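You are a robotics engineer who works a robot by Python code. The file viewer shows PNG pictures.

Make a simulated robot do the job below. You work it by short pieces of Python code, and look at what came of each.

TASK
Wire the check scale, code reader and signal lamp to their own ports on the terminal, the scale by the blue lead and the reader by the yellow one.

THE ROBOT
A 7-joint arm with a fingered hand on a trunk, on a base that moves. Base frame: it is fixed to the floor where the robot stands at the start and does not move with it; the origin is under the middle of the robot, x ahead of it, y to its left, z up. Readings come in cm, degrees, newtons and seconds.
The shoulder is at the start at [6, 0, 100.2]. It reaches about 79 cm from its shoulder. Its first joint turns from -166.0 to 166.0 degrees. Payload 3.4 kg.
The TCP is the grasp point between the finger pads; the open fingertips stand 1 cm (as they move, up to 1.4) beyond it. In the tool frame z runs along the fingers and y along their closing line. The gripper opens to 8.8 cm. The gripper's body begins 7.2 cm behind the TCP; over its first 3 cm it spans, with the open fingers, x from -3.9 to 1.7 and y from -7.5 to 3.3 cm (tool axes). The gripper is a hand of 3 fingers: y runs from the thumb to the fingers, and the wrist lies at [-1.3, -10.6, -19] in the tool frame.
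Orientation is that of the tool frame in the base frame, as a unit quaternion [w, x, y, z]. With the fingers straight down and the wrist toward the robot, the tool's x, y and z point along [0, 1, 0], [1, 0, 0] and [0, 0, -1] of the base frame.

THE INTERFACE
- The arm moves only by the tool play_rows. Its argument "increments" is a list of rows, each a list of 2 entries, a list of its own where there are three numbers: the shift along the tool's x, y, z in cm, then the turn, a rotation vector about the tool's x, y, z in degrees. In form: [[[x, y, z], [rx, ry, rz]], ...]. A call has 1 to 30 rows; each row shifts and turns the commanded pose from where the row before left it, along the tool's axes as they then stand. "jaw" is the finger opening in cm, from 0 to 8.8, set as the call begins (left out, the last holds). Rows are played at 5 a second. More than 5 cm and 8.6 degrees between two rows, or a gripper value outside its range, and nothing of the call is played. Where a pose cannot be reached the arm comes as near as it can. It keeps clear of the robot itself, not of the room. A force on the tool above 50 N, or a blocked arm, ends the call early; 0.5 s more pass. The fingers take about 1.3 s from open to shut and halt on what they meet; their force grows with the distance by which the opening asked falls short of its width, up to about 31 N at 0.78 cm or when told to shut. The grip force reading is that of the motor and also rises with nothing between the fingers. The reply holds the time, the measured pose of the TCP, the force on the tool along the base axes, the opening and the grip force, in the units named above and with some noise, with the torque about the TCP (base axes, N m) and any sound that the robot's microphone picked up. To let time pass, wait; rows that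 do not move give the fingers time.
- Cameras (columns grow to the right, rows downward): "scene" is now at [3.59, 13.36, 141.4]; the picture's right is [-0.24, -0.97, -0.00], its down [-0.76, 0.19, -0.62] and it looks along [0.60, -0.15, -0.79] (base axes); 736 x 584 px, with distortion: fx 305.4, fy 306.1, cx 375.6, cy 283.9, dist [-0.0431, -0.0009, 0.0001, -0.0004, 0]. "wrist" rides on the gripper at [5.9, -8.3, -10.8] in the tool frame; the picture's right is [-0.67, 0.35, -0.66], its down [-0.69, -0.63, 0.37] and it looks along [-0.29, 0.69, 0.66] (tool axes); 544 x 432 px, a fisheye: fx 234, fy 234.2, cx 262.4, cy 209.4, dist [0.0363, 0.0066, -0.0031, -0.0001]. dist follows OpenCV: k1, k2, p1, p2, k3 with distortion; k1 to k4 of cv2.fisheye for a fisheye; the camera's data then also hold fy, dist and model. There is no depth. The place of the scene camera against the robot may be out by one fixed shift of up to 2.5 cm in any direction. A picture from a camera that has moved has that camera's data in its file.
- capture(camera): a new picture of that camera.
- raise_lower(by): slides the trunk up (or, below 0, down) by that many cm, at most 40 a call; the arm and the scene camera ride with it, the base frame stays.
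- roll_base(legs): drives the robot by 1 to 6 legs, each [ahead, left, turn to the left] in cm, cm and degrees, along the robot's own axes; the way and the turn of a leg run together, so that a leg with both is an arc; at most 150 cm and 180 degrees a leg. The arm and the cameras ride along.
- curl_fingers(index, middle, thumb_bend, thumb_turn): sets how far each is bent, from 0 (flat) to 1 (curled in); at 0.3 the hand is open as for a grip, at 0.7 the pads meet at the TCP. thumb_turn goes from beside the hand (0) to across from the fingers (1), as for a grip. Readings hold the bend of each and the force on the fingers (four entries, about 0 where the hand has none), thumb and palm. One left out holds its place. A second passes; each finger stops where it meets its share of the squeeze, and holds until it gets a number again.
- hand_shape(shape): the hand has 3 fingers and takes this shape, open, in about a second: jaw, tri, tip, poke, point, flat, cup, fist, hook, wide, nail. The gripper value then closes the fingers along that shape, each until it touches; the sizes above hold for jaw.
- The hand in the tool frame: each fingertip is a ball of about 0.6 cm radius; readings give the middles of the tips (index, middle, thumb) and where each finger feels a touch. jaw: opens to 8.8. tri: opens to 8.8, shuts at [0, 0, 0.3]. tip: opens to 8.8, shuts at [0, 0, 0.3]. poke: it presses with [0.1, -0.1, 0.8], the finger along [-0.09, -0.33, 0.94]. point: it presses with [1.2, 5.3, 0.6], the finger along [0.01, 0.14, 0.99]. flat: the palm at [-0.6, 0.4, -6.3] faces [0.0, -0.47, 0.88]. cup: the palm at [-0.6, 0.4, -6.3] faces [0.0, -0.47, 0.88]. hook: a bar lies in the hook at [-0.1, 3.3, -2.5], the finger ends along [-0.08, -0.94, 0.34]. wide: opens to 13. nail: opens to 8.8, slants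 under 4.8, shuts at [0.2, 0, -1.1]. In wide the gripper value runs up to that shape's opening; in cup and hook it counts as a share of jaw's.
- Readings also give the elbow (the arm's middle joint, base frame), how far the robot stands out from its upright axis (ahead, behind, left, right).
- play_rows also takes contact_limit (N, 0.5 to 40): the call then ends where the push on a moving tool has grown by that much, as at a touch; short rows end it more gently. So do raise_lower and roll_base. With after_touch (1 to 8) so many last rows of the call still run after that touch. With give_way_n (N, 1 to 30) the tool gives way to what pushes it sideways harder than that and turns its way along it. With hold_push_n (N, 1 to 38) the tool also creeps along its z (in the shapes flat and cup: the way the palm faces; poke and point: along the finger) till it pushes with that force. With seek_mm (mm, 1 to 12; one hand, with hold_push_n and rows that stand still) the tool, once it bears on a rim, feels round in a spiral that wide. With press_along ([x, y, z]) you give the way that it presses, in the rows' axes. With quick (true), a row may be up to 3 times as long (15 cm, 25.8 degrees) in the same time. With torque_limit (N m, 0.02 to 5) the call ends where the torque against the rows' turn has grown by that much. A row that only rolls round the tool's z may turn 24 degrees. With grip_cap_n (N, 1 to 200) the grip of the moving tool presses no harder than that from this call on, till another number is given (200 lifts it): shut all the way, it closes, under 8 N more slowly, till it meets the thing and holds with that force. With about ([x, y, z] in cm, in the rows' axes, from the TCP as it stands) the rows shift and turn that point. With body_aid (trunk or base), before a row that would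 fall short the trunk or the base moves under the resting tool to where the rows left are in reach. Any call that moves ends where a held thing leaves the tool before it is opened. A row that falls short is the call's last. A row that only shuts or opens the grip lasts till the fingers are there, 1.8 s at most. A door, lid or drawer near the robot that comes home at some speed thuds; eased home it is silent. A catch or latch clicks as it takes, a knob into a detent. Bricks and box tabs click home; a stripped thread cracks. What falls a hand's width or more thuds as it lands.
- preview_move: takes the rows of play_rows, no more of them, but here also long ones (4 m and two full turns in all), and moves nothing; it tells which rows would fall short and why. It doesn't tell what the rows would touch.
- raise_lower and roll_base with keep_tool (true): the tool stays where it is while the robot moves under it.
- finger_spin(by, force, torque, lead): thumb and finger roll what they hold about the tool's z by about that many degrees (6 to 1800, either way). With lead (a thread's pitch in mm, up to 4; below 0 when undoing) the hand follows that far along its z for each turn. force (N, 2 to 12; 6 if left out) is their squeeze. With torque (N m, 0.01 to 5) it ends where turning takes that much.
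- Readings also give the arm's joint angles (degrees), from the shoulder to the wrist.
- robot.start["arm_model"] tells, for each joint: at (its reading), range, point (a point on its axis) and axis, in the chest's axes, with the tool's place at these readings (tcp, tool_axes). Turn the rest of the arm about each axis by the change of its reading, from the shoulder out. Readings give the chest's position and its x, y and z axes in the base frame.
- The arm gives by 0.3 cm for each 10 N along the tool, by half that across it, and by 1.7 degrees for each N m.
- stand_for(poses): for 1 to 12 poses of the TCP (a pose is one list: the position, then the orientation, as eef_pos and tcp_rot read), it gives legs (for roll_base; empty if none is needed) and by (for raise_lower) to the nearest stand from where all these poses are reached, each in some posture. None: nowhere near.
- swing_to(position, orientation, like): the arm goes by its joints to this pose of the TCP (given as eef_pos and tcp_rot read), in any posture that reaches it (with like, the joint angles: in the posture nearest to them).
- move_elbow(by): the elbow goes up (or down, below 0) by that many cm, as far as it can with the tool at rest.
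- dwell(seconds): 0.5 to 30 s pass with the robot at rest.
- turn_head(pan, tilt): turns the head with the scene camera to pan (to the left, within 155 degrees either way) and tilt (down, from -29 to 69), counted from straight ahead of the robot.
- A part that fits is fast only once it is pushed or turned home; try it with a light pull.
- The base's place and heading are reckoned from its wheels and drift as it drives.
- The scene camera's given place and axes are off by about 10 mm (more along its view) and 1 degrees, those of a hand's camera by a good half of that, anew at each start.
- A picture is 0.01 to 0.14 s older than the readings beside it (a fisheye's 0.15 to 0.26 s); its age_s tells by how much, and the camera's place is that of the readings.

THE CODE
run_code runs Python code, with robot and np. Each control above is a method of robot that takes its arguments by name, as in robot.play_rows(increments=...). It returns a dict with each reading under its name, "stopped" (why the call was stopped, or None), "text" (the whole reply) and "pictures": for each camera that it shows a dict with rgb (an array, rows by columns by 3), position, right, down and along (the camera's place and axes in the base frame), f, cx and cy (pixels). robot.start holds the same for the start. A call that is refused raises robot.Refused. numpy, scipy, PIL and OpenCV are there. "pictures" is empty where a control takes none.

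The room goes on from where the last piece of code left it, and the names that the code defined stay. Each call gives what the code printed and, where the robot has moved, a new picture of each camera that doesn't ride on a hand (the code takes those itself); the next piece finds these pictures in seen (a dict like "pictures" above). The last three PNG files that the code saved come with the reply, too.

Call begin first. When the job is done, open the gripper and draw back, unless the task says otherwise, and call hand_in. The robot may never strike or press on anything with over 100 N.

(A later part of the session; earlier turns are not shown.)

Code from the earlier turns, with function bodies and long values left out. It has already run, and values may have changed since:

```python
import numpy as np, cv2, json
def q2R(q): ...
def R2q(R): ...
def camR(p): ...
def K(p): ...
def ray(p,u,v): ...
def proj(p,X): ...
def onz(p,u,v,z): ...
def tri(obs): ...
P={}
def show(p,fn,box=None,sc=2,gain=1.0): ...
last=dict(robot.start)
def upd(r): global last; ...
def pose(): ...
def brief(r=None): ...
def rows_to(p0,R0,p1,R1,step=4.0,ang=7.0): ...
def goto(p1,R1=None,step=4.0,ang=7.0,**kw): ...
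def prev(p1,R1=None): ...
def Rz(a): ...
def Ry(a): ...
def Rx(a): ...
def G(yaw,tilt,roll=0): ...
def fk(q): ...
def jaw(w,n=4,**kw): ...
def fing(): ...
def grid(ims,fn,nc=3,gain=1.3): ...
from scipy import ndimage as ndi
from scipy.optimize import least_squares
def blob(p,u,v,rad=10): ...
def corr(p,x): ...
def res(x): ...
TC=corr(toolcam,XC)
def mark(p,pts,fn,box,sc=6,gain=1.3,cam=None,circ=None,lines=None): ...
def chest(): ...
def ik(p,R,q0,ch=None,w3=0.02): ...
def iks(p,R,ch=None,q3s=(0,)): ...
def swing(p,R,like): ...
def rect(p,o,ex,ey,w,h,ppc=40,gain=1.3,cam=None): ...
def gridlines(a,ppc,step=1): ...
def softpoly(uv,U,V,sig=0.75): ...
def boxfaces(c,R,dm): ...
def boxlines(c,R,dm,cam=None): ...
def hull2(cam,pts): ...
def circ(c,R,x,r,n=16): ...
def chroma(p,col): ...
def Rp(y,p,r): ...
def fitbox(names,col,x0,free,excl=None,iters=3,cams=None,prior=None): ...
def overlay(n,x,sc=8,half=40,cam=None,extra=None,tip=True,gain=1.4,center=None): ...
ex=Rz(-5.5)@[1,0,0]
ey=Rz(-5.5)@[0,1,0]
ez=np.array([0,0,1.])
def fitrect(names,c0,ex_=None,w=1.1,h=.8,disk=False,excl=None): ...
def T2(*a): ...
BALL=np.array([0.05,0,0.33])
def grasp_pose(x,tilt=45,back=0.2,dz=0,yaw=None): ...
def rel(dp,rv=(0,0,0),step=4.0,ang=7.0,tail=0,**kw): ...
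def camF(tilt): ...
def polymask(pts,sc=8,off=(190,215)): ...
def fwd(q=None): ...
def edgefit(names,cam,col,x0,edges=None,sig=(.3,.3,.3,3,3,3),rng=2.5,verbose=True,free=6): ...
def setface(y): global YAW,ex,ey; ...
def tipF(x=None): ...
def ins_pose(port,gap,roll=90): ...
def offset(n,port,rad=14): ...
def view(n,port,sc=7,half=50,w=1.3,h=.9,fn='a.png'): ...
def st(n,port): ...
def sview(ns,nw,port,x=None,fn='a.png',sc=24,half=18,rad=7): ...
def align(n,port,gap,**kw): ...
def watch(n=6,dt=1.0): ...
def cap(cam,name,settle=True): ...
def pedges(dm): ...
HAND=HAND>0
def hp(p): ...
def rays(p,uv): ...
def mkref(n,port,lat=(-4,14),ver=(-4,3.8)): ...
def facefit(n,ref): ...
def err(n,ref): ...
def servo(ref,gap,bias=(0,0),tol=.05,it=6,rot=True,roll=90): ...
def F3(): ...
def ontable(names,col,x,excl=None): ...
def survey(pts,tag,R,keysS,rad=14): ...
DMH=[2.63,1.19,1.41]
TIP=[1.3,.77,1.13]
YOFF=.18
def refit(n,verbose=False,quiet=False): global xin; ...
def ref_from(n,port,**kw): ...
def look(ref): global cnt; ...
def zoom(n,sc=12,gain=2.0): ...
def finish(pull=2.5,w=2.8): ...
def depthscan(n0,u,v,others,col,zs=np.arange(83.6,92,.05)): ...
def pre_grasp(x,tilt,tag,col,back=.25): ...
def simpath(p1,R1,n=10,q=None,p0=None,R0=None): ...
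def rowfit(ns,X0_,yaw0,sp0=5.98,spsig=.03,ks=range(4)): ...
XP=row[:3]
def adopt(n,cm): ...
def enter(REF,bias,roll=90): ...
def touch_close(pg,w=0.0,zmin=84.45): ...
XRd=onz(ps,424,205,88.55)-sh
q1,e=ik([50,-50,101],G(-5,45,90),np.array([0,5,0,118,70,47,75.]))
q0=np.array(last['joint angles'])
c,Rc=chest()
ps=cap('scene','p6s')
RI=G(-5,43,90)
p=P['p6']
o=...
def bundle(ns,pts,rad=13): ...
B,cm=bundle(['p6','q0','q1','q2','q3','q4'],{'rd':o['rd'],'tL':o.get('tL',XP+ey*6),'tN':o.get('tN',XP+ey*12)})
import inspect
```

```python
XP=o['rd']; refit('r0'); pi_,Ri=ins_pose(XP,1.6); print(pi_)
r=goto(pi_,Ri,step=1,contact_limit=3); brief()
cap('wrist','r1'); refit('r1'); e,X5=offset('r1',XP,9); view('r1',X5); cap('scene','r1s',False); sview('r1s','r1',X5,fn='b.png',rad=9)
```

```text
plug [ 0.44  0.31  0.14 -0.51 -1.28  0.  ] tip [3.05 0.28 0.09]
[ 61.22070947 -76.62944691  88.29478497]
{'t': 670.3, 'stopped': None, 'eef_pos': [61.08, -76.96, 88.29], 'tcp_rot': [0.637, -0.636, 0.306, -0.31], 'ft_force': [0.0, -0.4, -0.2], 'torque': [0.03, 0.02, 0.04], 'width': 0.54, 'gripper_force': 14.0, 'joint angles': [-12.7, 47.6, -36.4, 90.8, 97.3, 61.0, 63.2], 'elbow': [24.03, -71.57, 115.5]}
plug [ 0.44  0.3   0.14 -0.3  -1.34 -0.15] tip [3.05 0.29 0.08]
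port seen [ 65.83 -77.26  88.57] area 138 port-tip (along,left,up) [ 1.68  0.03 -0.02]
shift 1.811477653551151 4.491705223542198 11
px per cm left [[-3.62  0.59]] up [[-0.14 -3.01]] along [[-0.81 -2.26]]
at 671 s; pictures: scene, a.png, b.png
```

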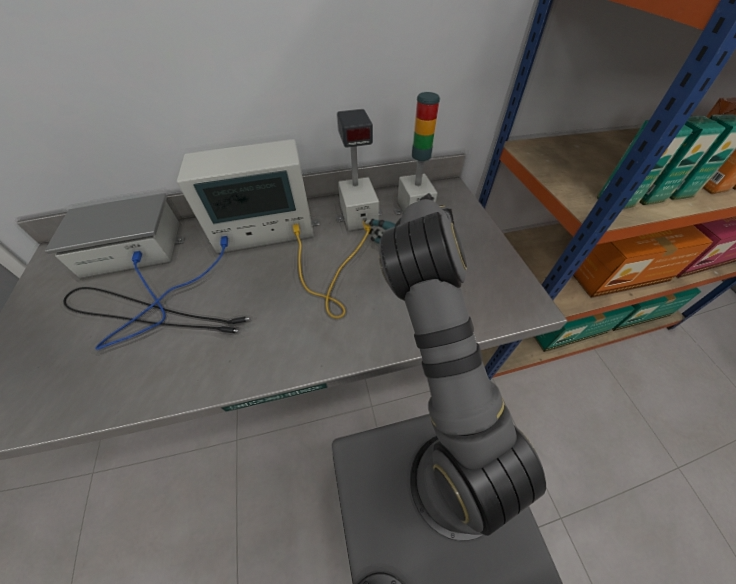

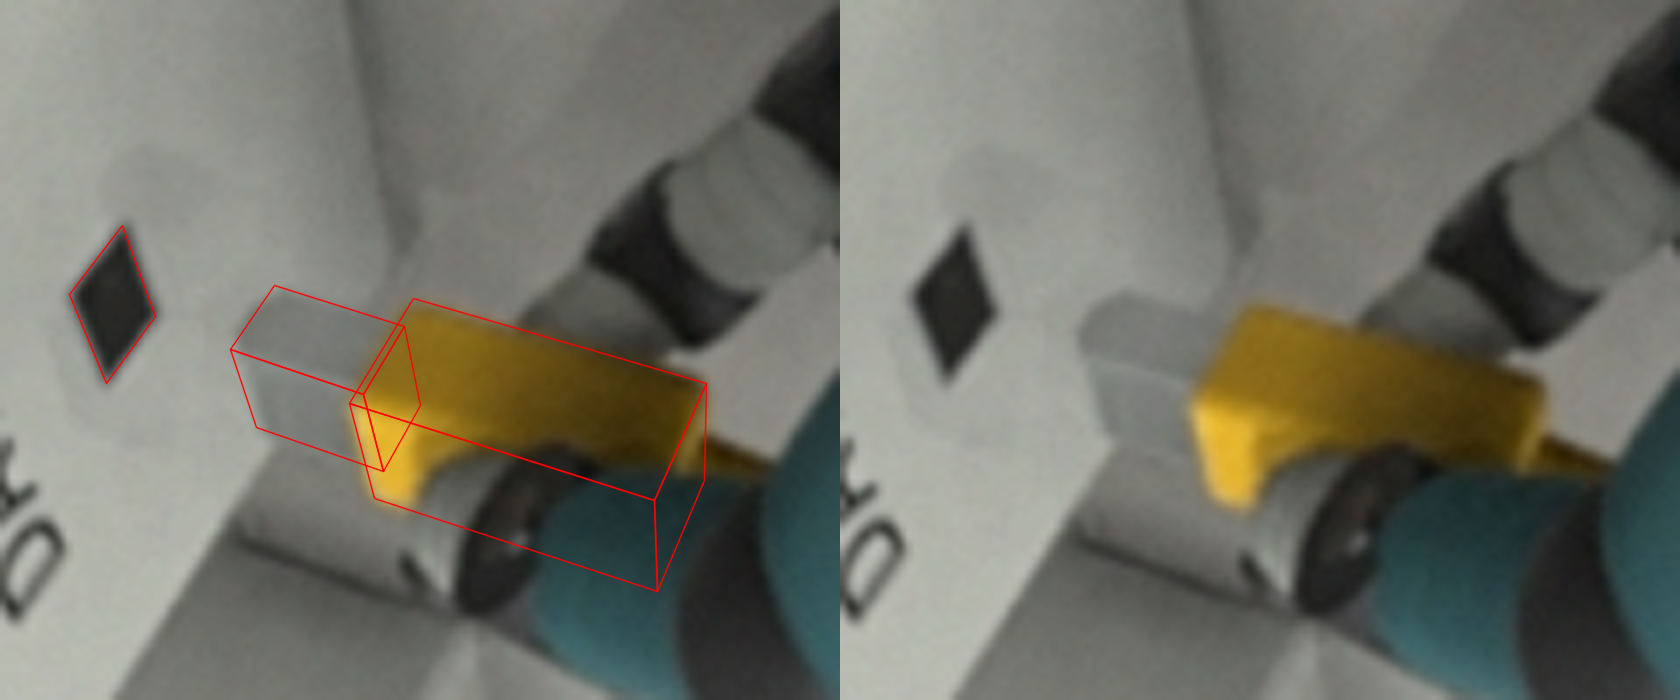

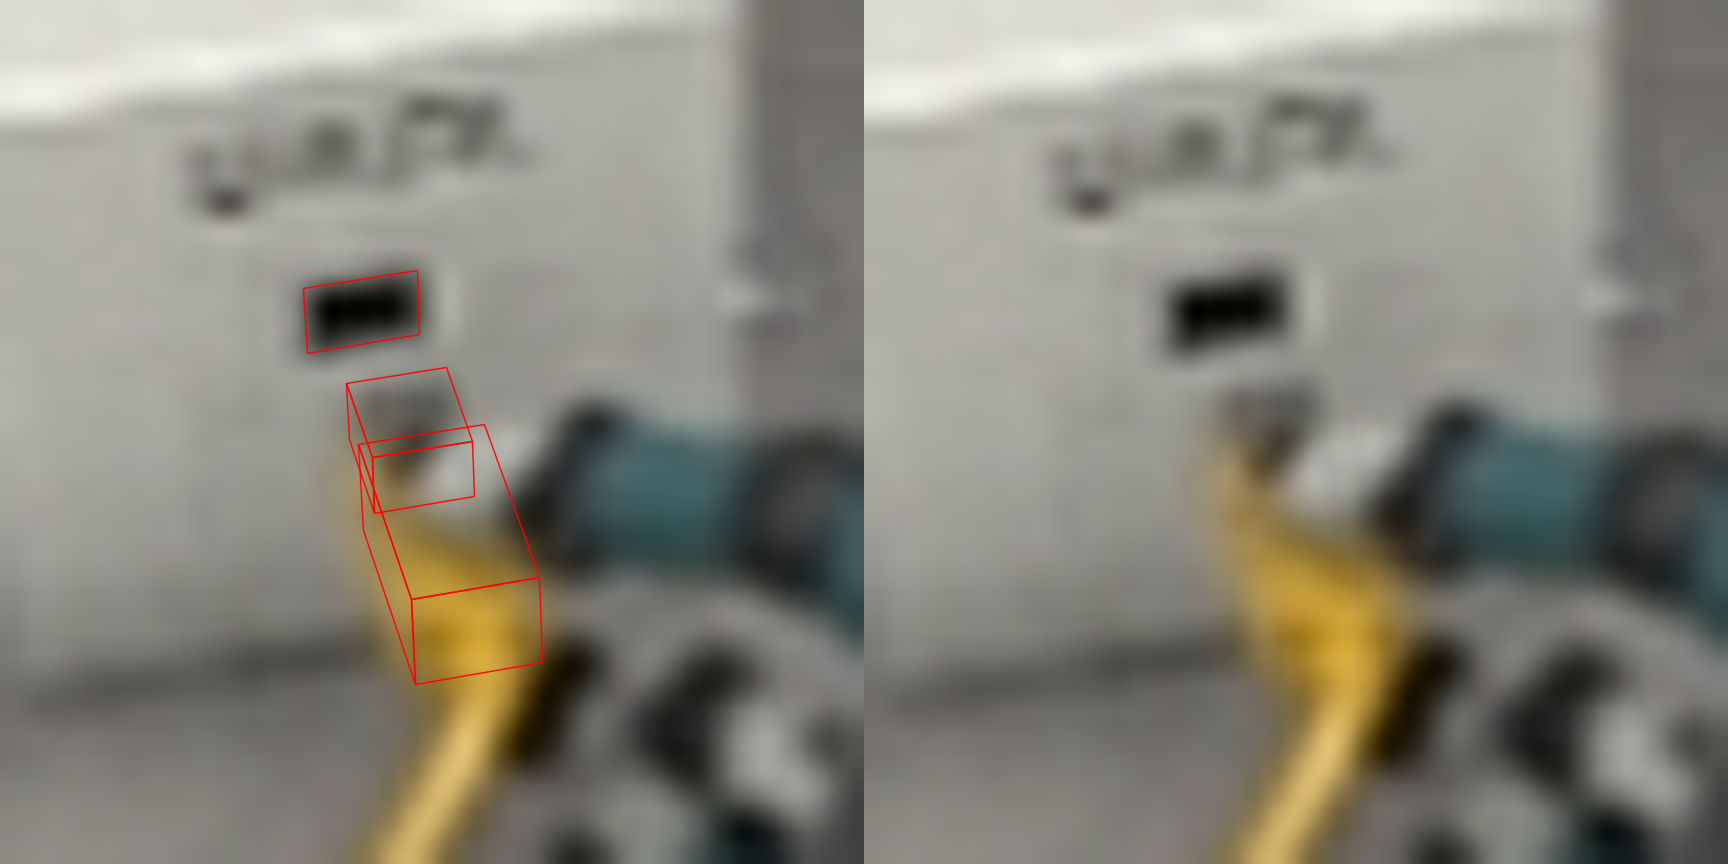

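```python
REF=ref_from('r1',XP,lat=(-4,4),ver=(-4,3.5)); enter(REF,(-0.04,0)); brief()
```

```text
port seen [ 65.83 -77.26  88.57] area 138 port-tip (along,left,up) [ 1.68  0.03 -0.02]
ref px 1734
g38 cam corr [ 0.    0.01  0.   -0.02 -0.03  0.01] rms 0.005 | port-tip [ 1.69  0.03 -0.01] | plug yaw,pitch [-0.1 -0.1]
   plug [ 0.44  0.3   0.15 -0.45 -1.59] F [-0.1  0.2 -0.3] grip 14.6 
g39 cam corr [ 0.01 -0.02 -0.08 -0.01 -0.01 -0.03] rms 0.017 | port-tip [0.75 0.08 0.08] | plug yaw,pitch [-0.3  0.4]
   plug [ 0.43  0.3   0.14  0.01 -1.33] F [-0.1 -0.1  0.1] grip 14.5 
g40 cam corr [ 0.01 -0.02 -0.08  0.   -0.01 -0.05] rms 0.017 | port-tip [0.74 0.08 0.08] | plug yaw,pitch [-0.3  0.6]
   plug [ 0.43  0.3   0.15  0.14 -1.32] F [ 0.2  0.3 -0.2] grip 14.5 
g41 cam corr [-0.05  0.04 -0.03  0.01  0.    0.02] rms 0.02 | port-tip [ 0.34  0.03 -0.02] | plug yaw,pitch [ 0.2 -0.3]
   plug [ 0.43  0.3   0.13 -0.66 -1.9 ] F [ 0.1 -0.1 -0.2] grip 14.5 
True
STOP stopped in row 9: the force on the tool changed by as much as was asked; the commanded pose now lies on the row's line, as far along as the tool got
g42 cam corr [ 0.03  0.02 -0.03 -0.01 -0.04  0.01] rms 0.024 | port-tip [-0.18  0.04  0.02] | plug yaw,pitch [-0.3 -2.1]
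   plug [ 0.4   0.32  0.12 -2.43 -1.32] F [-0.4 -0.5 -0.2] grip 14.9 
{'t': 677.5, 'stopped': None, 'eef_pos': [63.0, -76.99, 88.32], 'tcp_rot': [0.637, -0.636, 0.307, -0.31], 'ft_force': [-1.1, -0.5, -0.4], 'torque': [0.0, -0.01, 0.02], 'width': 0.54, 'gripper_force': 13.9, 'joint angles': [-11.3, 50.6, -35.6, 84.5, 96.5, 60.7, 66.7], 'elbow': [25.38, -71.99, 114.18]}
at 678 s; pictures: scene, a.png
```

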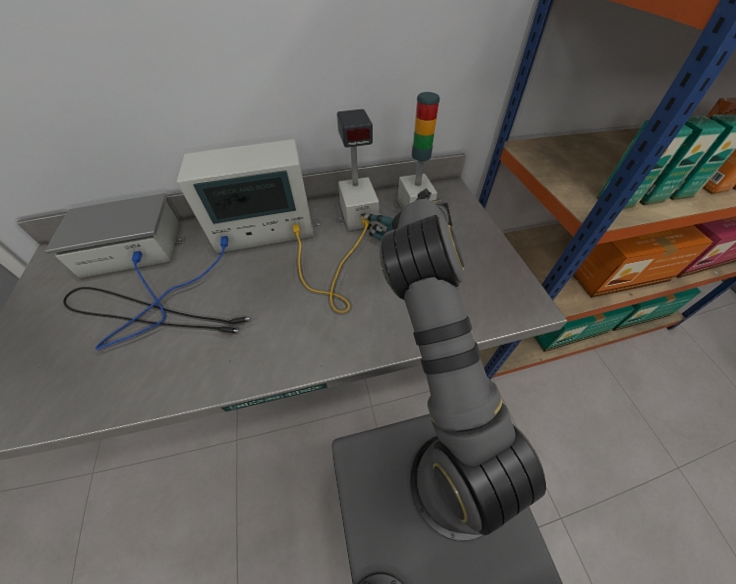

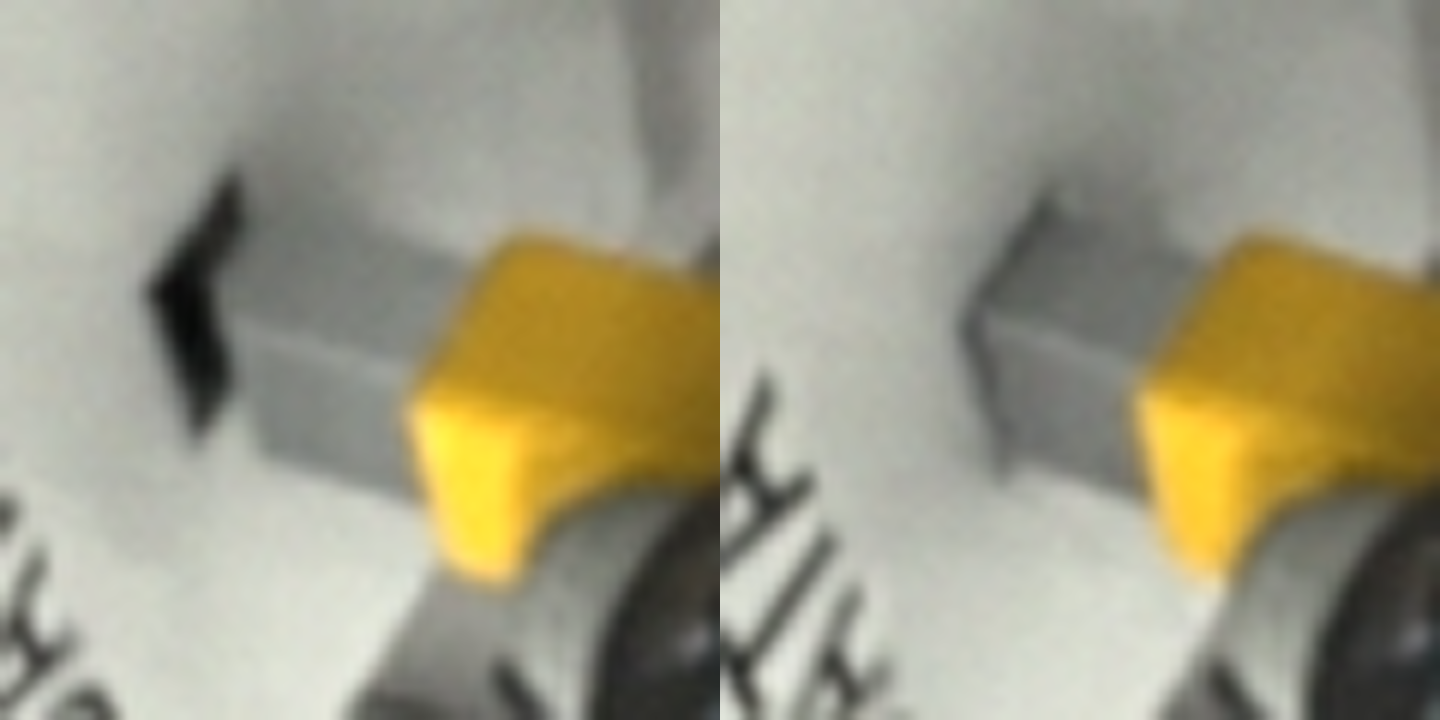

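```python
r=rel(ex*.8,step=.1,contact_limit=6); n,e=look(REF); brief(); grid([zoom('g42'),zoom(n)],'a.png',2,1)
```

```text
g43 cam corr [ 0.03  0.02 -0.1   0.03 -0.03  0.01] rms 0.032 | port-tip [-0.61 -0.01  0.05] | plug yaw,pitch [ 0.5 -1.2]
   plug [ 0.26  0.3   0.09 -1.56 -2.01] F [-6.1 -0.5 -1.2] grip 30.3 
{'t': 679.9, 'stopped': None, 'eef_pos': [63.55, -77.04, 88.37], 'tcp_rot': [0.637, -0.636, 0.306, -0.31], 'ft_force': [-6.3, 0.4, -0.3], 'torque': [0.0, 0.02, -0.01], 'width': 0.39, 'gripper_force': 30.9, 'joint angles': [-10.8, 51.8, -35.4, 82.3, 96.1, 60.7, 68.0], 'elbow': [25.22, -72.27, 113.63]}
at 680 s; pictures: scene, a.png
```

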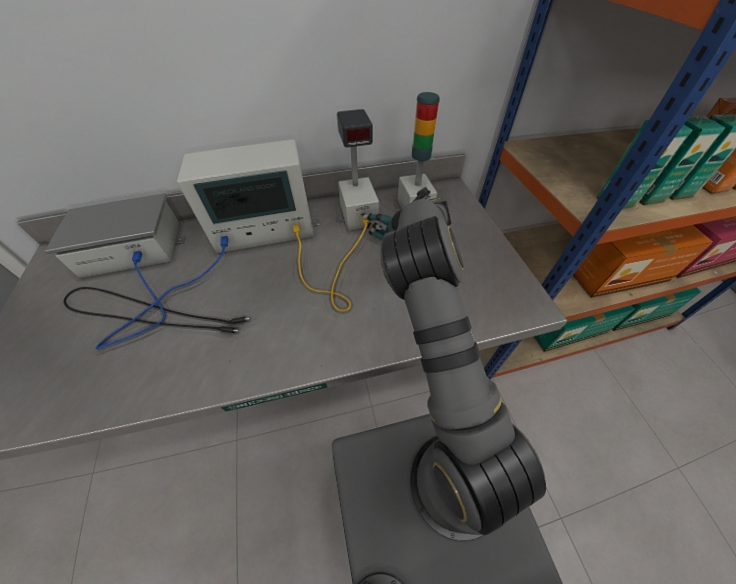

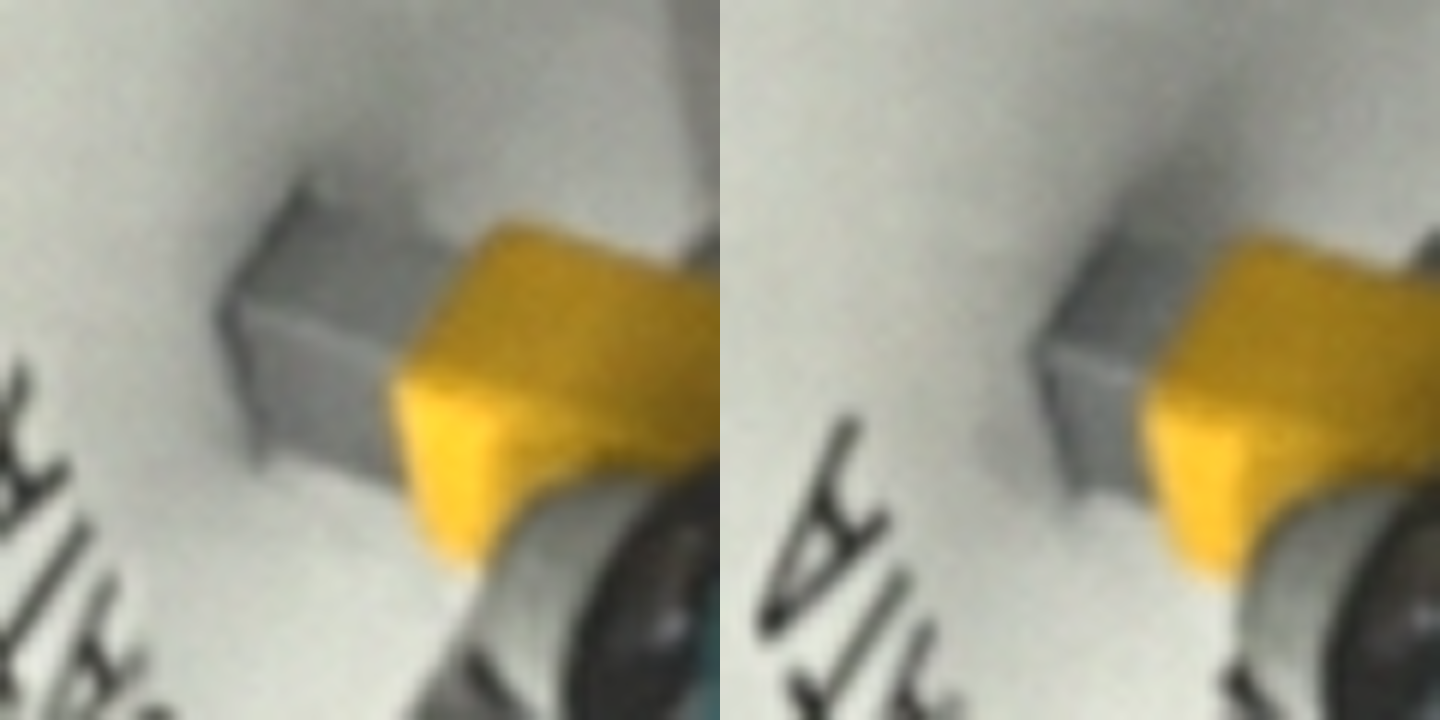

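```python
r=rel(ex*1.7,step=.1,contact_limit=13); print(r.get('heard'), r['ft_force']); n,e=look(REF); brief(); grid([zoom('g43'),zoom(n)],'a.png',2,1)
```

```text
STOP stopped in row 15: the force on the tool changed by as much as was asked; the commanded pose now lies on the row's line, as far along as the tool got
snap [-7.3, 0.2, 1.7]
g44 cam corr [-0.15 -0.03 -0.1   0.03 -0.02 -0.  ] rms 0.033 | port-tip [-1.16  0.03 -0.02] | plug yaw,pitch [ 1.4 -0.2]
   plug [ 0.13  0.3   0.06 -0.28 -2.67] F [-6.8 -0.6  1.7] grip 30.9 
{'t': 684.0, 'stopped': None, 'eef_pos': [64.37, -77.15, 88.35], 'tcp_rot': [-0.637, 0.638, -0.305, 0.307], 'ft_force': [-6.5, -0.4, 0.6], 'torque': [-0.02, 0.03, 0.02], 'width': 0.39, 'gripper_force': 30.6, 'joint angles': [-9.7, 53.3, -34.9, 79.2, 95.3, 61.0, 69.6], 'elbow': [25.62, -72.71, 112.93]}
at 684 s; pictures: scene, a.png
```

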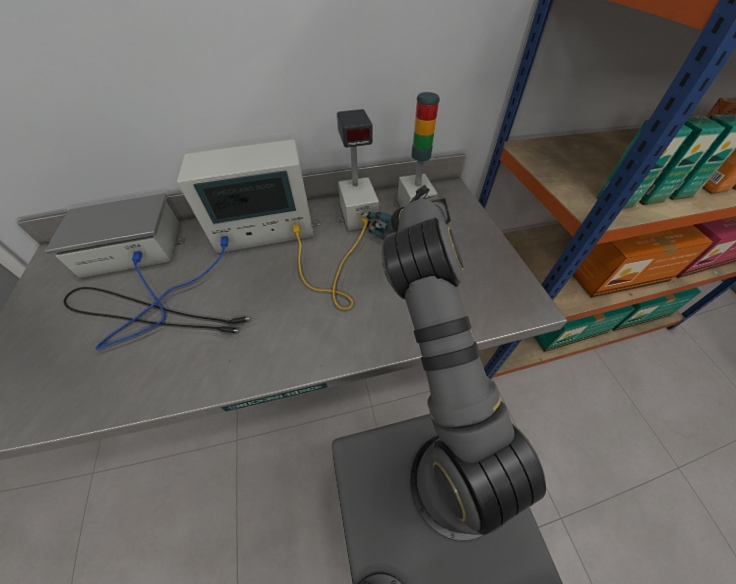

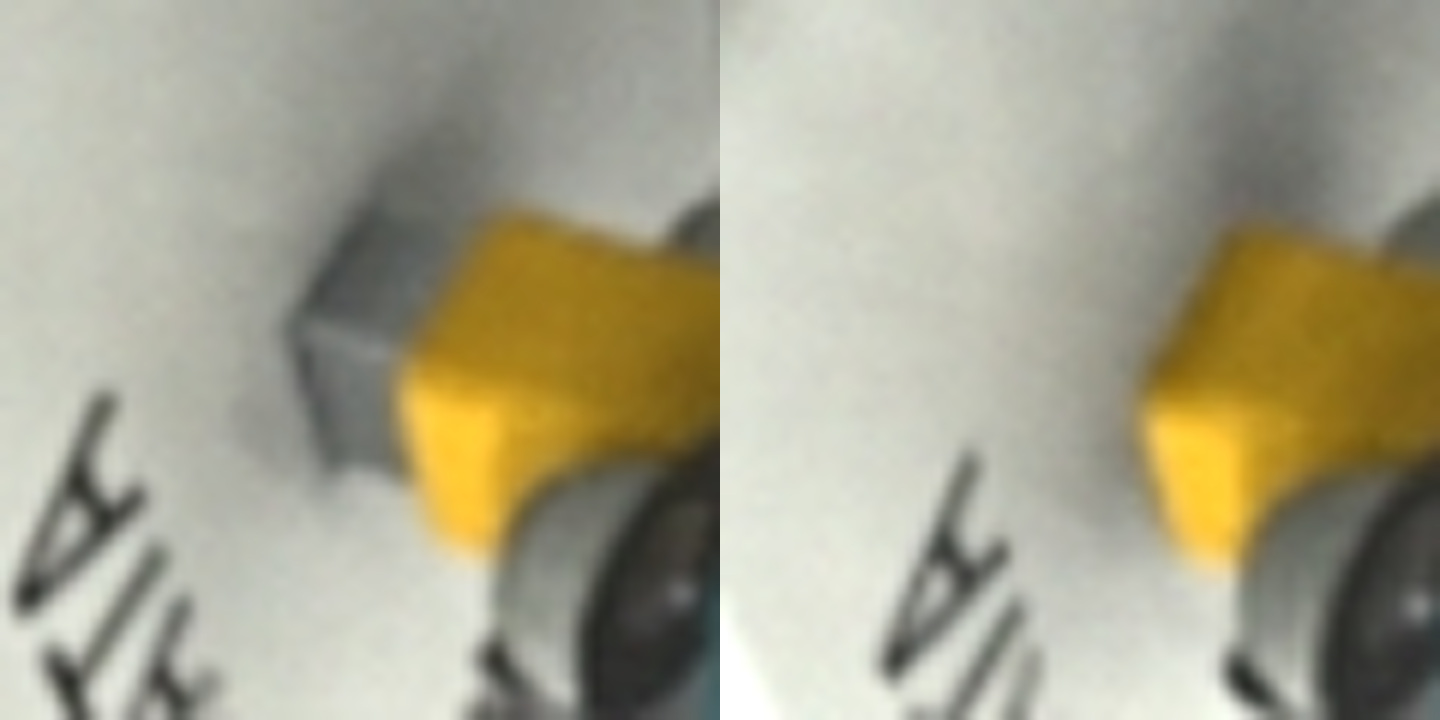

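```python
finish(); cap('wrist','r2'); show(P['r2'],'a.png',None,2)
```

```text
[-4.6 -1.5  0.7] [-1.3 -1.1  0.8] [ 1.9 -1.5 -0.4] [ 4.1 -1.6  0.7] 
[ 1.4 -1.7 -0.4] [-1.6 -1.  -1.5] [-4.7 -1.4 -0.8] [-4.2 -1.9 -1.7]
[-0.2 -0.3 -0. ]
{'t': 697.4, 'stopped': None, 'eef_pos': [58.67, -80.32, 91.3], 'tcp_rot': [0.637, -0.637, 0.305, -0.31], 'ft_force': [0.4, 0.0, -0.6], 'torque': [0.01, 0.01, 0.01], 'width': 2.91, 'gripper_force': 0.1, 'joint angles': [-8.9, 41.9, -37.6, 93.6, 91.3, 64.8, 63.4], 'elbow': [22.52, -73.26, 117.1]}
at 698 s; pictures: scene, a.png
```

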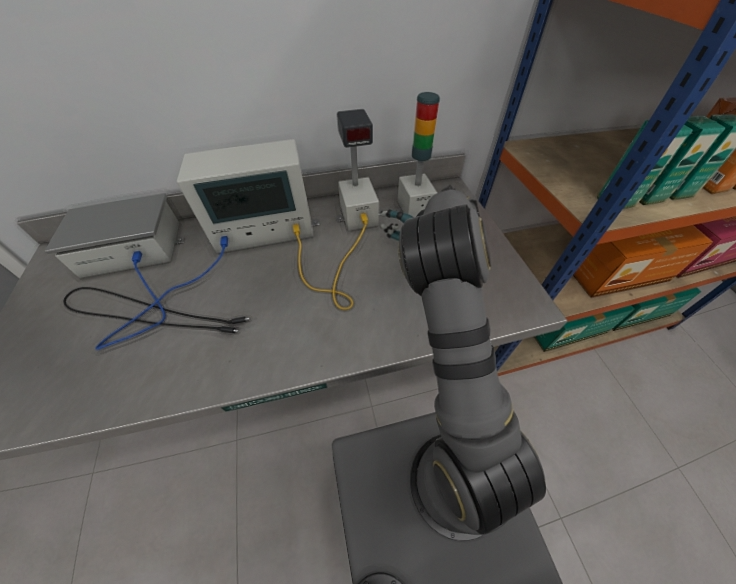

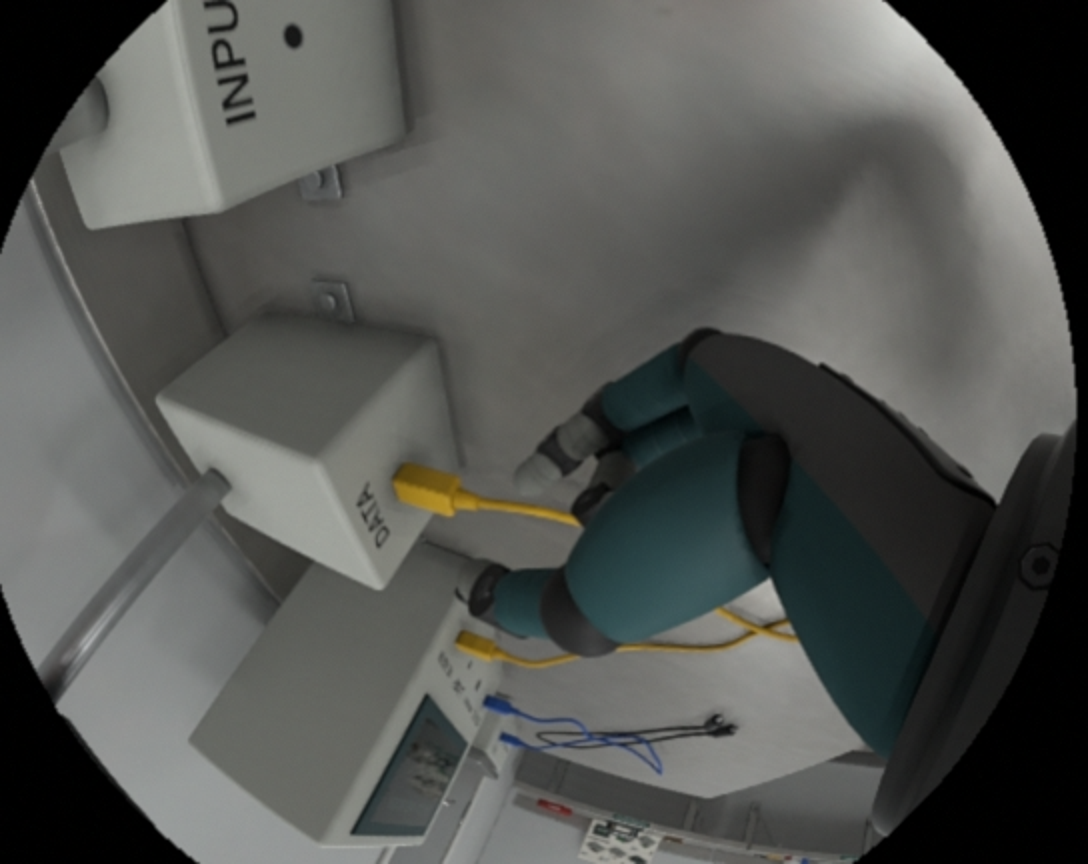

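```python
rel(-ex*6+ez*10,step=2,contact_limit=5); brief()
print({k:v for k,v in last.items() if k not in('text','pictures')})
print(BALL,YOFF,DMH,TIP)
```

```text
{'t': 703.0, 'stopped': None, 'eef_pos': [52.61, -79.72, 101.41], 'tcp_rot': [-0.637, 0.637, -0.305, 0.309], 'ft_force': [0.2, -0.6, -0.1], 'torque': [-0.02, 0.02, 0.03], 'width': 2.91, 'gripper_force': 0.0, 'joint angles': [-17.5, 20.0, -46.6, 104.7, 76.0, 65.3, 72.4], 'elbow': [14.17, -72.52, 123.77]}
{'stopped': None, 't': 703.0, 'eef_pos': [52.61, -79.72, 101.41], 'tcp_rot': [-0.637, 0.637, -0.305, 0.309], 'ft_force': [0.2, -0.6, -0.1], 'torque': [-0.02, 0.02, 0.03], 'width': 2.91, 'gripper_force': 0.0, 'shape': 'tip', 'bend': [0.57, 0.93, 0.56, 1.0], 'finger forces': [0.0, 0.0, 0.0, 0.0, 0.0, 0.0], 'fingertips': [[-0.01, 2.05, 0.34], [-0.69, -0.31, -3.99], [0.08, -2.11, 0.13]], 'joint angles': [-17.5, 20.0, -46.6, 104.7, 76.0, 65.3, 72.4], 'elbow': [14.17, -72.52, 123.77], "joints allow a turn about the tool's z of": [120.0, -210.0], 'trunk travel left (down, up)': [-47.0, 12.0], 'robot x, y, heading': [-2.96, -72.14, -5.4], 'stands out': [57.4, 27.6, 27.1, 27.9], 'chest position': [-3.13, -71.9, 99.77], 'chest axes': [[0.9956, -0.0935, 0.0002], [0.0935, 0.9956, -0.0004], [-0.0002, 0.0004, 1.0]], 'head pan, tilt': [-14.1, 51.8]}
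[0.05 0.   0.33] 0.18 [2.63, 1.19, 1.41] [1.3, 0.77, 1.13]
at 703 s; pictures: scene
```

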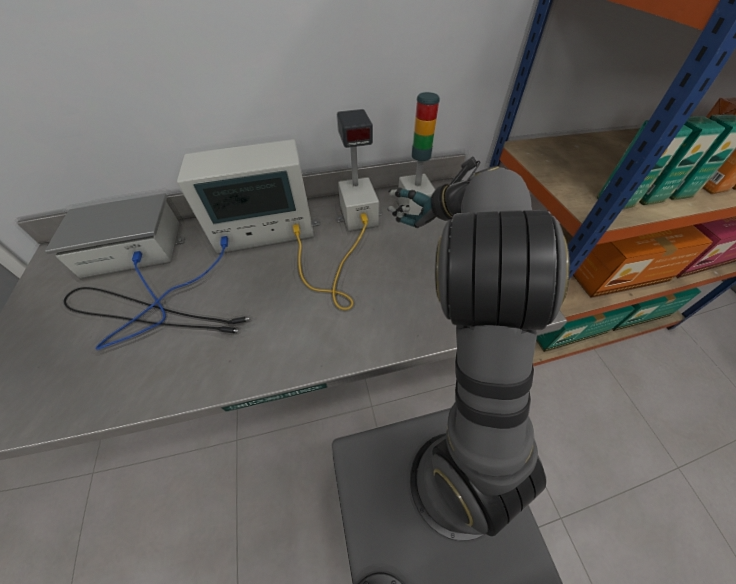

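```python
def stand(y,h=-5.4,z=99.8): 
    x=-3.0+(y+72)*0.088
    return (np.array([x,y,z]),Rz(h))
for y in(-50,-35,-15,0):
  for yaw,tilt in((-105,0),(-5,0),(-105,45),(-60,45),(-30,45),(-5,45)):
    print('stand',y,'yaw',yaw,'tilt',tilt,end=' ');iks(np.array([43,-42,84.6]),G(yaw,tilt),stand(y))
print('insert')
for roll in(0,30,45,90):
    print(roll,end=' ');iks(np.array([65,-53,88.5]),G(-5,45,roll),stand(-49))
for roll in(0,30,45,90):
    print('lamp',roll,end=' ');iks(np.array([61.5,-93.3,88.5]),G(-5,45,roll),stand(-84))
for roll in(0,30,45,90):
    R=G(-5,45,roll);print(roll,'cam',(R@TC['position']).round(1),'wrist',(R@[-1.3,-10.6,-19]).round(1),'y',R[:,1].round(2))
```

```text
stand -50 yaw -105 tilt 0    0 [[-52, 68, -71, 76, 58, 114, 172], [-16, 43, -4, 76, -164, -94, 18], [16, 54, 48, 76, 164, -94, 41], [-13, 43, 0, 76, 13, 94, -160]]
stand -50 yaw -5 tilt 0    0 [[-32, 30, 0, 99, -31, 75, 137], [-32, 30, 0, 99, 148, -75, -42]]
stand -50 yaw -105 tilt 45    0 []
stand -50 yaw -60 tilt 45    0 [[-38, 48, 0, 81, 147, -97, 29], [-38, 48, 0, 81, -32, 97, -150], [-79, 75, -69, 81, 18, 92, 172]]
stand -50 yaw -30 tilt 45    0 [[-44, 34, 0, 106, 130, -77, 23], [-44, 34, 0, 106, -49, 77, -156], [-92, 56, -60, 106, -5, 61, 172]]
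stand -50 yaw -5 tilt 45    0 [[-45, 23, 0, 126, 109, -61, 24], [-45, 23, 0, 126, -70, 61, -155], [-104, 48, -65, 126, -22, 35, 172]]
stand -35 yaw -105 tilt 0    0 [[-17, 45, -31, 80, 19, 97, 172], [-13, 43, -24, 80, -164, -96, -5], [28, 46, 36, 80, 164, -96, 19], [10, 41, 8, 80, 0, 94, -172]]
stand -35 yaw -5 tilt 0    0 [[-12, 20, 0, 114, -42, 61, 127], [-12, 20, 0, 114, 137, -61, -52]]
stand -35 yaw -105 tilt 45    0 [[-10, 55, 0, 69, 160, -107, 39], [-41, 69, -55, 69, -164, -106, 12], [-10, 55, 0, 69, -19, 107, -140]]
stand -35 yaw -60 tilt 45    0 [[-21, 35, 0, 105, 135, -81, 26], [-21, 35, 0, 105, -44, 81, -153], [-70, 59, -62, 105, 0, 67, 172]]
stand -35 yaw -30 tilt 45    0 [[-23, 22, 0, 128, 112, -62, 26], [-92, 67, -76, 128, -164, -36, -37], [-85, 48, -66, 128, -19, 37, 172], [-23, 22, 0, 128, -67, 62, -154]]
stand -35 yaw -5 tilt 45    0 [[-18, 12, 0, 145, 81, -49, 31], [-97, 57, -78, 145, -164, -4, -55], [-96, 53, -77, 145, -33, 5, 172], [-18, 12, 0, 145, -98, 49, -148]]
stand -15 yaw -105 tilt 0    0 [[26, 54, 0, 56, -10, 103, 164], [7, 60, -38, 56, -164, -104, -30], [30, 55, 9, 56, 164, -104, -12]]
stand -15 yaw -5 tilt 0    0 [[19, 22, 0, 111, -52, 45, 108], [19, 22, 0, 111, 127, -45, -71], [-37, 47, -69, 111, -164, -34, -121]]
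stand -15 yaw -105 tilt 45    0 [[12, 55, 0, 67, 143, -99, 21], [-21, 77, -66, 67, -164, -93, -9], [12, 56, 0, 67, -36, 99, -158], [-21, 75, -64, 67, 14, 93, 172]]
stand -15 yaw -60 tilt 45    0 [[7, 32, 0, 111, 114, -64, 18], [-50, 71, -74, 111, -164, -42, -37], [-39, 49, -56, 111, -23, 43, 172], [7, 32, 0, 111, -65, 64, -162]]
stand -15 yaw -30 tilt 45    0 [[14, 20, 0, 132, 78, -44, 25], [-53, 57, -73, 132, -164, -2, -62], [-52, 53, -71, 132, -39, 3, 172], [14, 20, 0, 132, -101, 44, -154]]
stand -15 yaw -5 tilt 45    0 [[28, 15, 0, 140, 27, -33, 45], [28, 15, 0, 140, -152, 33, -134], [103, 55, 76, 140, -142, 60, 172]]
stand 0 yaw -105 tilt 0    0 []
stand 0 yaw -5 tilt 0    0 [[37, 35, 0, 89, -47, 40, 85], [37, 35, 0, 89, 132, -40, -94], [-1, 50, -54, 89, -164, -32, -135]]
stand 0 yaw -105 tilt 45    0 [[27, 73, 0, 35, 132, -101, 1], [9, 85, -68, 35, -164, -96, -15], [42, 78, 46, 38, -89, 112, -172], [14, 77, -40, 35, -10, 96, 172]]
stand 0 yaw -60 tilt 45    0 [[28, 39, 0, 97, 104, -54, 6], [-21, 71, -70, 97, -164, -31, -49], [-4, 48, -41, 97, -43, 37, 172], [41, 40, 15, 97, -83, 61, -172]]
stand 0 yaw -30 tilt 45    0 [[38, 29, 0, 115, 61, -31, 21], [38, 29, 0, 115, -118, 31, -158]]
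stand 0 yaw -5 tilt 45    0 [[39, 29, -12, 116, 164, 22, -103], [50, 29, 0, 116, -8, -21, 64], [80, 34, 34, 116, -164, 22, -153]]
insert
0    0 [[-15, 42, 0, 83, 107, -49, -10], [-57, 68, -69, 83, -164, -31, -59], [-15, 42, 0, 83, -72, 49, 169]]
30    0 [[-6, 36, 0, 87, 140, -28, -28], [-35, 43, -40, 87, -164, -24, -65], [-6, 36, 0, 87, -39, 28, 152]]
45    0 [[-1, 35, 0, 88, -4, 22, 124], [5, 35, 8, 88, 164, -22, -47], [-12, 36, -15, 88, -164, -22, -70]]
90    0 [[12, 44, 0, 84, 73, 45, 68], [12, 44, 0, 84, -106, -45, -111]]
lamp 0    0 [[-9, 40, 0, 87, 103, -44, -9], [-52, 65, -67, 87, -164, -24, -64], [-9, 40, 0, 87, -76, 44, 170]]
lamp 30    0 [[0, 35, 0, 88, -34, 24, 142], [0, 35, 0, 88, 146, -24, -37], [-25, 40, -35, 88, -164, -22, -73]]
lamp 45    0 [[5, 35, 0, 87, 5, 22, 110], [17, 36, 15, 87, 164, -23, -54], [0, 36, -8, 87, -164, -23, -77]]
lamp 90    0 [[18, 47, 0, 79, 69, 50, 69], [18, 47, 0, 79, -110, -50, -110]]
0 cam [-2.5  7.6 11.5] wrist [-13.4  11.8  12.5] y [-0.09 -1.    0.  ]
30 cam [-3.1  0.9 13.7] wrist [-14.    4.2  16.1] y [-0.08 -0.86 -0.5 ]
45 cam [-3.4 -2.7 13.3] wrist [-14.4  -0.1  16.3] y [-0.06 -0.7  -0.71]
90 cam [ -4.1 -11.2   7.3] wrist [-15.4 -11.2  10.6] y [-0. -0. -1.]
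at 703 s; pictures: none, as the robot has not moved
```

```python
rel(-ex*4+ez*4,step=2,contact_limit=6)
r=upd(robot.roll_base(legs=[[0,39,0]])); print(r['stopped'],r['robot x, y, heading'],r['eef_pos'],r['joint angles'])
cap('scene','k0s'); show(P['k0s'],'a.png',None,2)
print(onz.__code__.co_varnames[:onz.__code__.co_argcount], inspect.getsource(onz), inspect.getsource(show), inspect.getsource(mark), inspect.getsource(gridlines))
```

```text
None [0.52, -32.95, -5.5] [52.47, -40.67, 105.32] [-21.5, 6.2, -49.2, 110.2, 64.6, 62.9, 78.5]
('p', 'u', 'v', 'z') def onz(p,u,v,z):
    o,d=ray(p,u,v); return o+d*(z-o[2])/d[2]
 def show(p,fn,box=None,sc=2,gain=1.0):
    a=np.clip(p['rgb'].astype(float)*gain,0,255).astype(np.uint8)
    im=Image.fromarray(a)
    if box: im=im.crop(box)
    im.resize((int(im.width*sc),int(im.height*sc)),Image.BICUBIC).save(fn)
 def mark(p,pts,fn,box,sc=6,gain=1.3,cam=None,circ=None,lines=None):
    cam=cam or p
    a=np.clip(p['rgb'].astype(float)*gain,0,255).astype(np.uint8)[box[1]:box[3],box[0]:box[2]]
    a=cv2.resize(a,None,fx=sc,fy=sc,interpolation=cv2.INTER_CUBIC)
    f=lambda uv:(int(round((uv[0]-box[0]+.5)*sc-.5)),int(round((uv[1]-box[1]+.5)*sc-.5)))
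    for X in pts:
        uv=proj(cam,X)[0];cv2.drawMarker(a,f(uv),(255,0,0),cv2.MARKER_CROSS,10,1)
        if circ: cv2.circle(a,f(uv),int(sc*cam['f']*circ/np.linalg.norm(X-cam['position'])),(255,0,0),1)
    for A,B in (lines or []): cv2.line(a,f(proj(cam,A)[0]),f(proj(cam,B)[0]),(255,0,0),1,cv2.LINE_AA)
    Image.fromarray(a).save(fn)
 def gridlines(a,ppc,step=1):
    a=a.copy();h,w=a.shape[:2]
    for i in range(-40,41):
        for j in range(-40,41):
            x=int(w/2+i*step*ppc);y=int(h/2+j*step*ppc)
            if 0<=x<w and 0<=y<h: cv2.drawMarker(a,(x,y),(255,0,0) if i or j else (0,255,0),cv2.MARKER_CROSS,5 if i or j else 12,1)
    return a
at 709 s; pictures: scene, a.png
```

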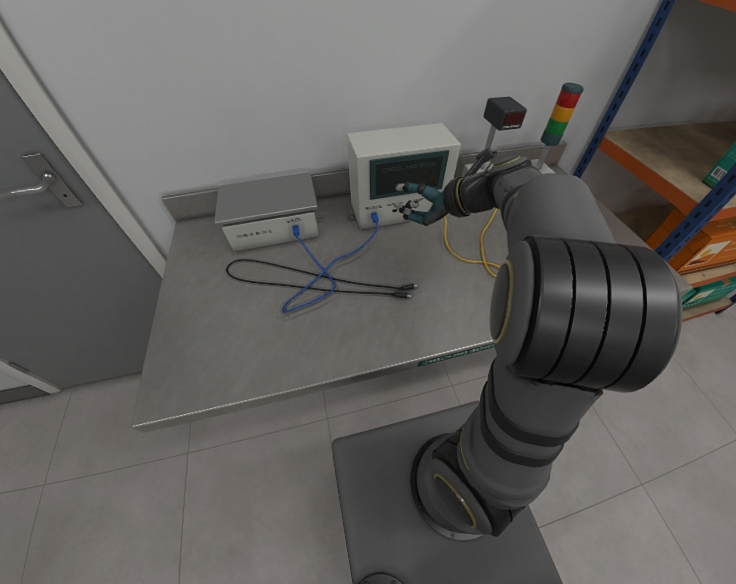

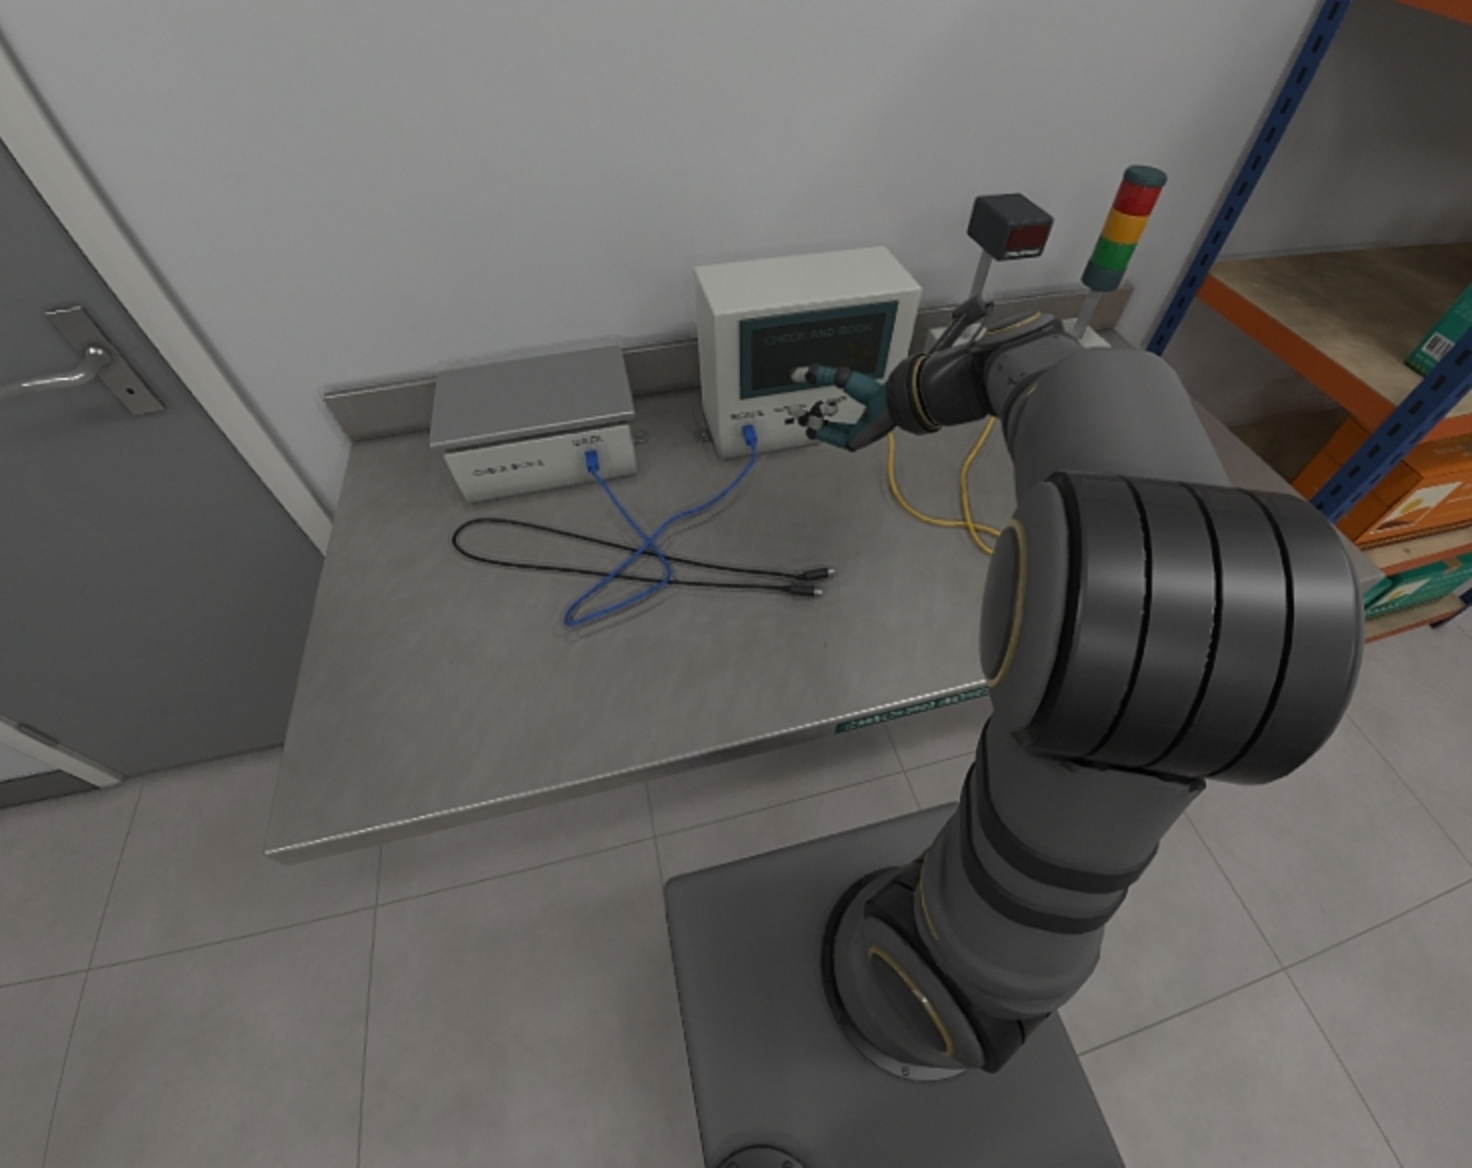

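```python
p=P['k0s']
for uv in[(803,576),(826,573),(833,572),(792,589),(814,593),(822,593)]: print(uv,onz(p,uv[0]/2-.25,uv[1]/2-.25,84.1).round(1))
def jpath(q0,q1,n=8):
    c,Rc=chest()
    for t in np.linspace(0,1,n+1):
        q=np.array(q0)*(1-t)+np.array(q1)*t;tc,r,w=fk(q);T=Rc@tc+c;R=Rc@r;w=w@Rc.T+c
        print(q.round(0),'tcp',T.round(0),'cam',(T+R@TC['position']).round(0),'wrist',w[5].round(0),'elb',w[3].round(0))
pt=np.array([42,-44,104.]);Rt=G(-60,45)
q,e=ik(pt,Rt,np.array([-21,35,0,105,135,-81,26.]));print(q,e)
jpath(last['joint angles'],q)
```

```text
(803, 576) [ 44.6 -40.4  84.1]
(826, 573) [ 44.1 -43.1  84.1]
(833, 572) [ 44.  -43.9  84.1]
(792, 589) [ 43.3 -38.4  84.1]
(814, 593) [ 41.9 -40.6  84.1]
(822, 593) [ 41.6 -41.5  84.1]
[-16.6  10.1  -0.  101.4 132.5 -98.7   2.7] 0.0
[-22.   6. -49. 110.  65.  63.  78.] tcp [ 52. -41. 105.] cam [ 48. -52. 113.] wrist [ 37. -52. 116.] elb [ 12. -35. 125.]
[-21.   7. -43. 109.  73.  43.  69.] tcp [ 58. -43. 107.] cam [ 50. -51. 115.] wrist [ 39. -49. 116.] elb [ 13. -34. 125.]
[-20.   7. -37. 108.  82.  22.  60.] tcp [ 61. -45. 109.] cam [ 51. -50. 117.] wrist [ 40. -46. 116.] elb [ 13. -34. 125.]
[-20.   8. -31. 107.  90.   2.  50.] tcp [ 62. -47. 110.] cam [ 51. -49. 119.] wrist [ 42. -43. 116.] elb [ 13. -34. 125.]
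[-19.   8. -25. 106.  99. -18.  41.] tcp [ 61. -49. 110.] cam [ 51. -47. 119.] wrist [ 43. -40. 116.] elb [ 14. -33. 125.]
[-18.   9. -18. 105. 107. -38.  31.] tcp [ 59. -50. 109.] cam [ 50. -45. 119.] wrist [ 44. -36. 116.] elb [ 14. -33. 125.]
[-18.   9. -12. 104. 116. -58.  22.] tcp [ 54. -50. 107.] cam [ 50. -43. 118.] wrist [ 44. -33. 116.] elb [ 14. -33. 125.]
[-17.  10.  -6. 103. 124. -78.  12.] tcp [ 49. -48. 105.] cam [ 48. -40. 117.] wrist [ 44. -30. 116.] elb [ 14. -32. 125.]
[-17.  10.  -0. 101. 132. -99.   3.] tcp [ 42. -44. 104.] cam [ 47. -38. 116.] wrist [ 44. -26. 117.] elb [ 14. -32. 125.]
at 709 s; pictures: none, as the robot has not moved
```

```python
rel(-ex*4+ez*3,step=2,contact_limit=6)
swing(np.array([39,-44,106.]),G(-60,45),[-21,10,0,105,135,-95,5])
simpath(np.array([43,-41,92.]),G(-100,45),5)
```

```text
ik [ -17.5    2.8   -0.   106.5  132.6 -100.9    1.6] 0.0
{'t': 715.0, 'stopped': None, 'eef_pos': [38.9, -44.03, 106.02], 'tcp_rot': [0.193, 0.8, -0.46, 0.332], 'ft_force': [0.7, 0.6, 0.0], 'torque': [-0.01, 0.0, 0.01], 'width': 2.92, 'gripper_force': 0.1, 'joint angles': [-30.9, 2.8, -13.7, 106.8, 132.8, -100.4, 1.3], 'elbow': [11.17, -32.2, 125.58]}
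[ -29.1   11.2  -13.7  102.   138.3 -101.8    7.5] 0.0 dir [ 0.38 -0.93  0.  ] wrist [ 44. -26. 116.] cam [ 45. -38. 115.]
[ -27.1   19.7  -13.7   96.2  143.9 -103.3   13. ] 0.0 dir [ 0.24 -0.97  0.  ] wrist [ 47. -26. 113.] cam [ 47. -38. 112.]
[ -24.9   28.1  -13.7   89.7  149.8 -105.3   18. ] 0.0 dir [ 0.11 -0.99  0.  ] wrist [ 50. -27. 110.] cam [ 48. -38. 109.]
[ -22.6   36.4  -13.7   82.4  155.7 -107.6   22.7] 0.0 dir [-0.03 -1.    0.  ] wrist [ 53. -28. 107.] cam [ 50. -39. 106.]
[ -20.    44.6  -13.7   74.3  161.8 -110.3   27.5] 0.0 dir [-0.17 -0.98 -0.  ] wrist [ 56. -29. 105.] cam [ 51. -39. 104.]
at 715 s; pictures: scene
```

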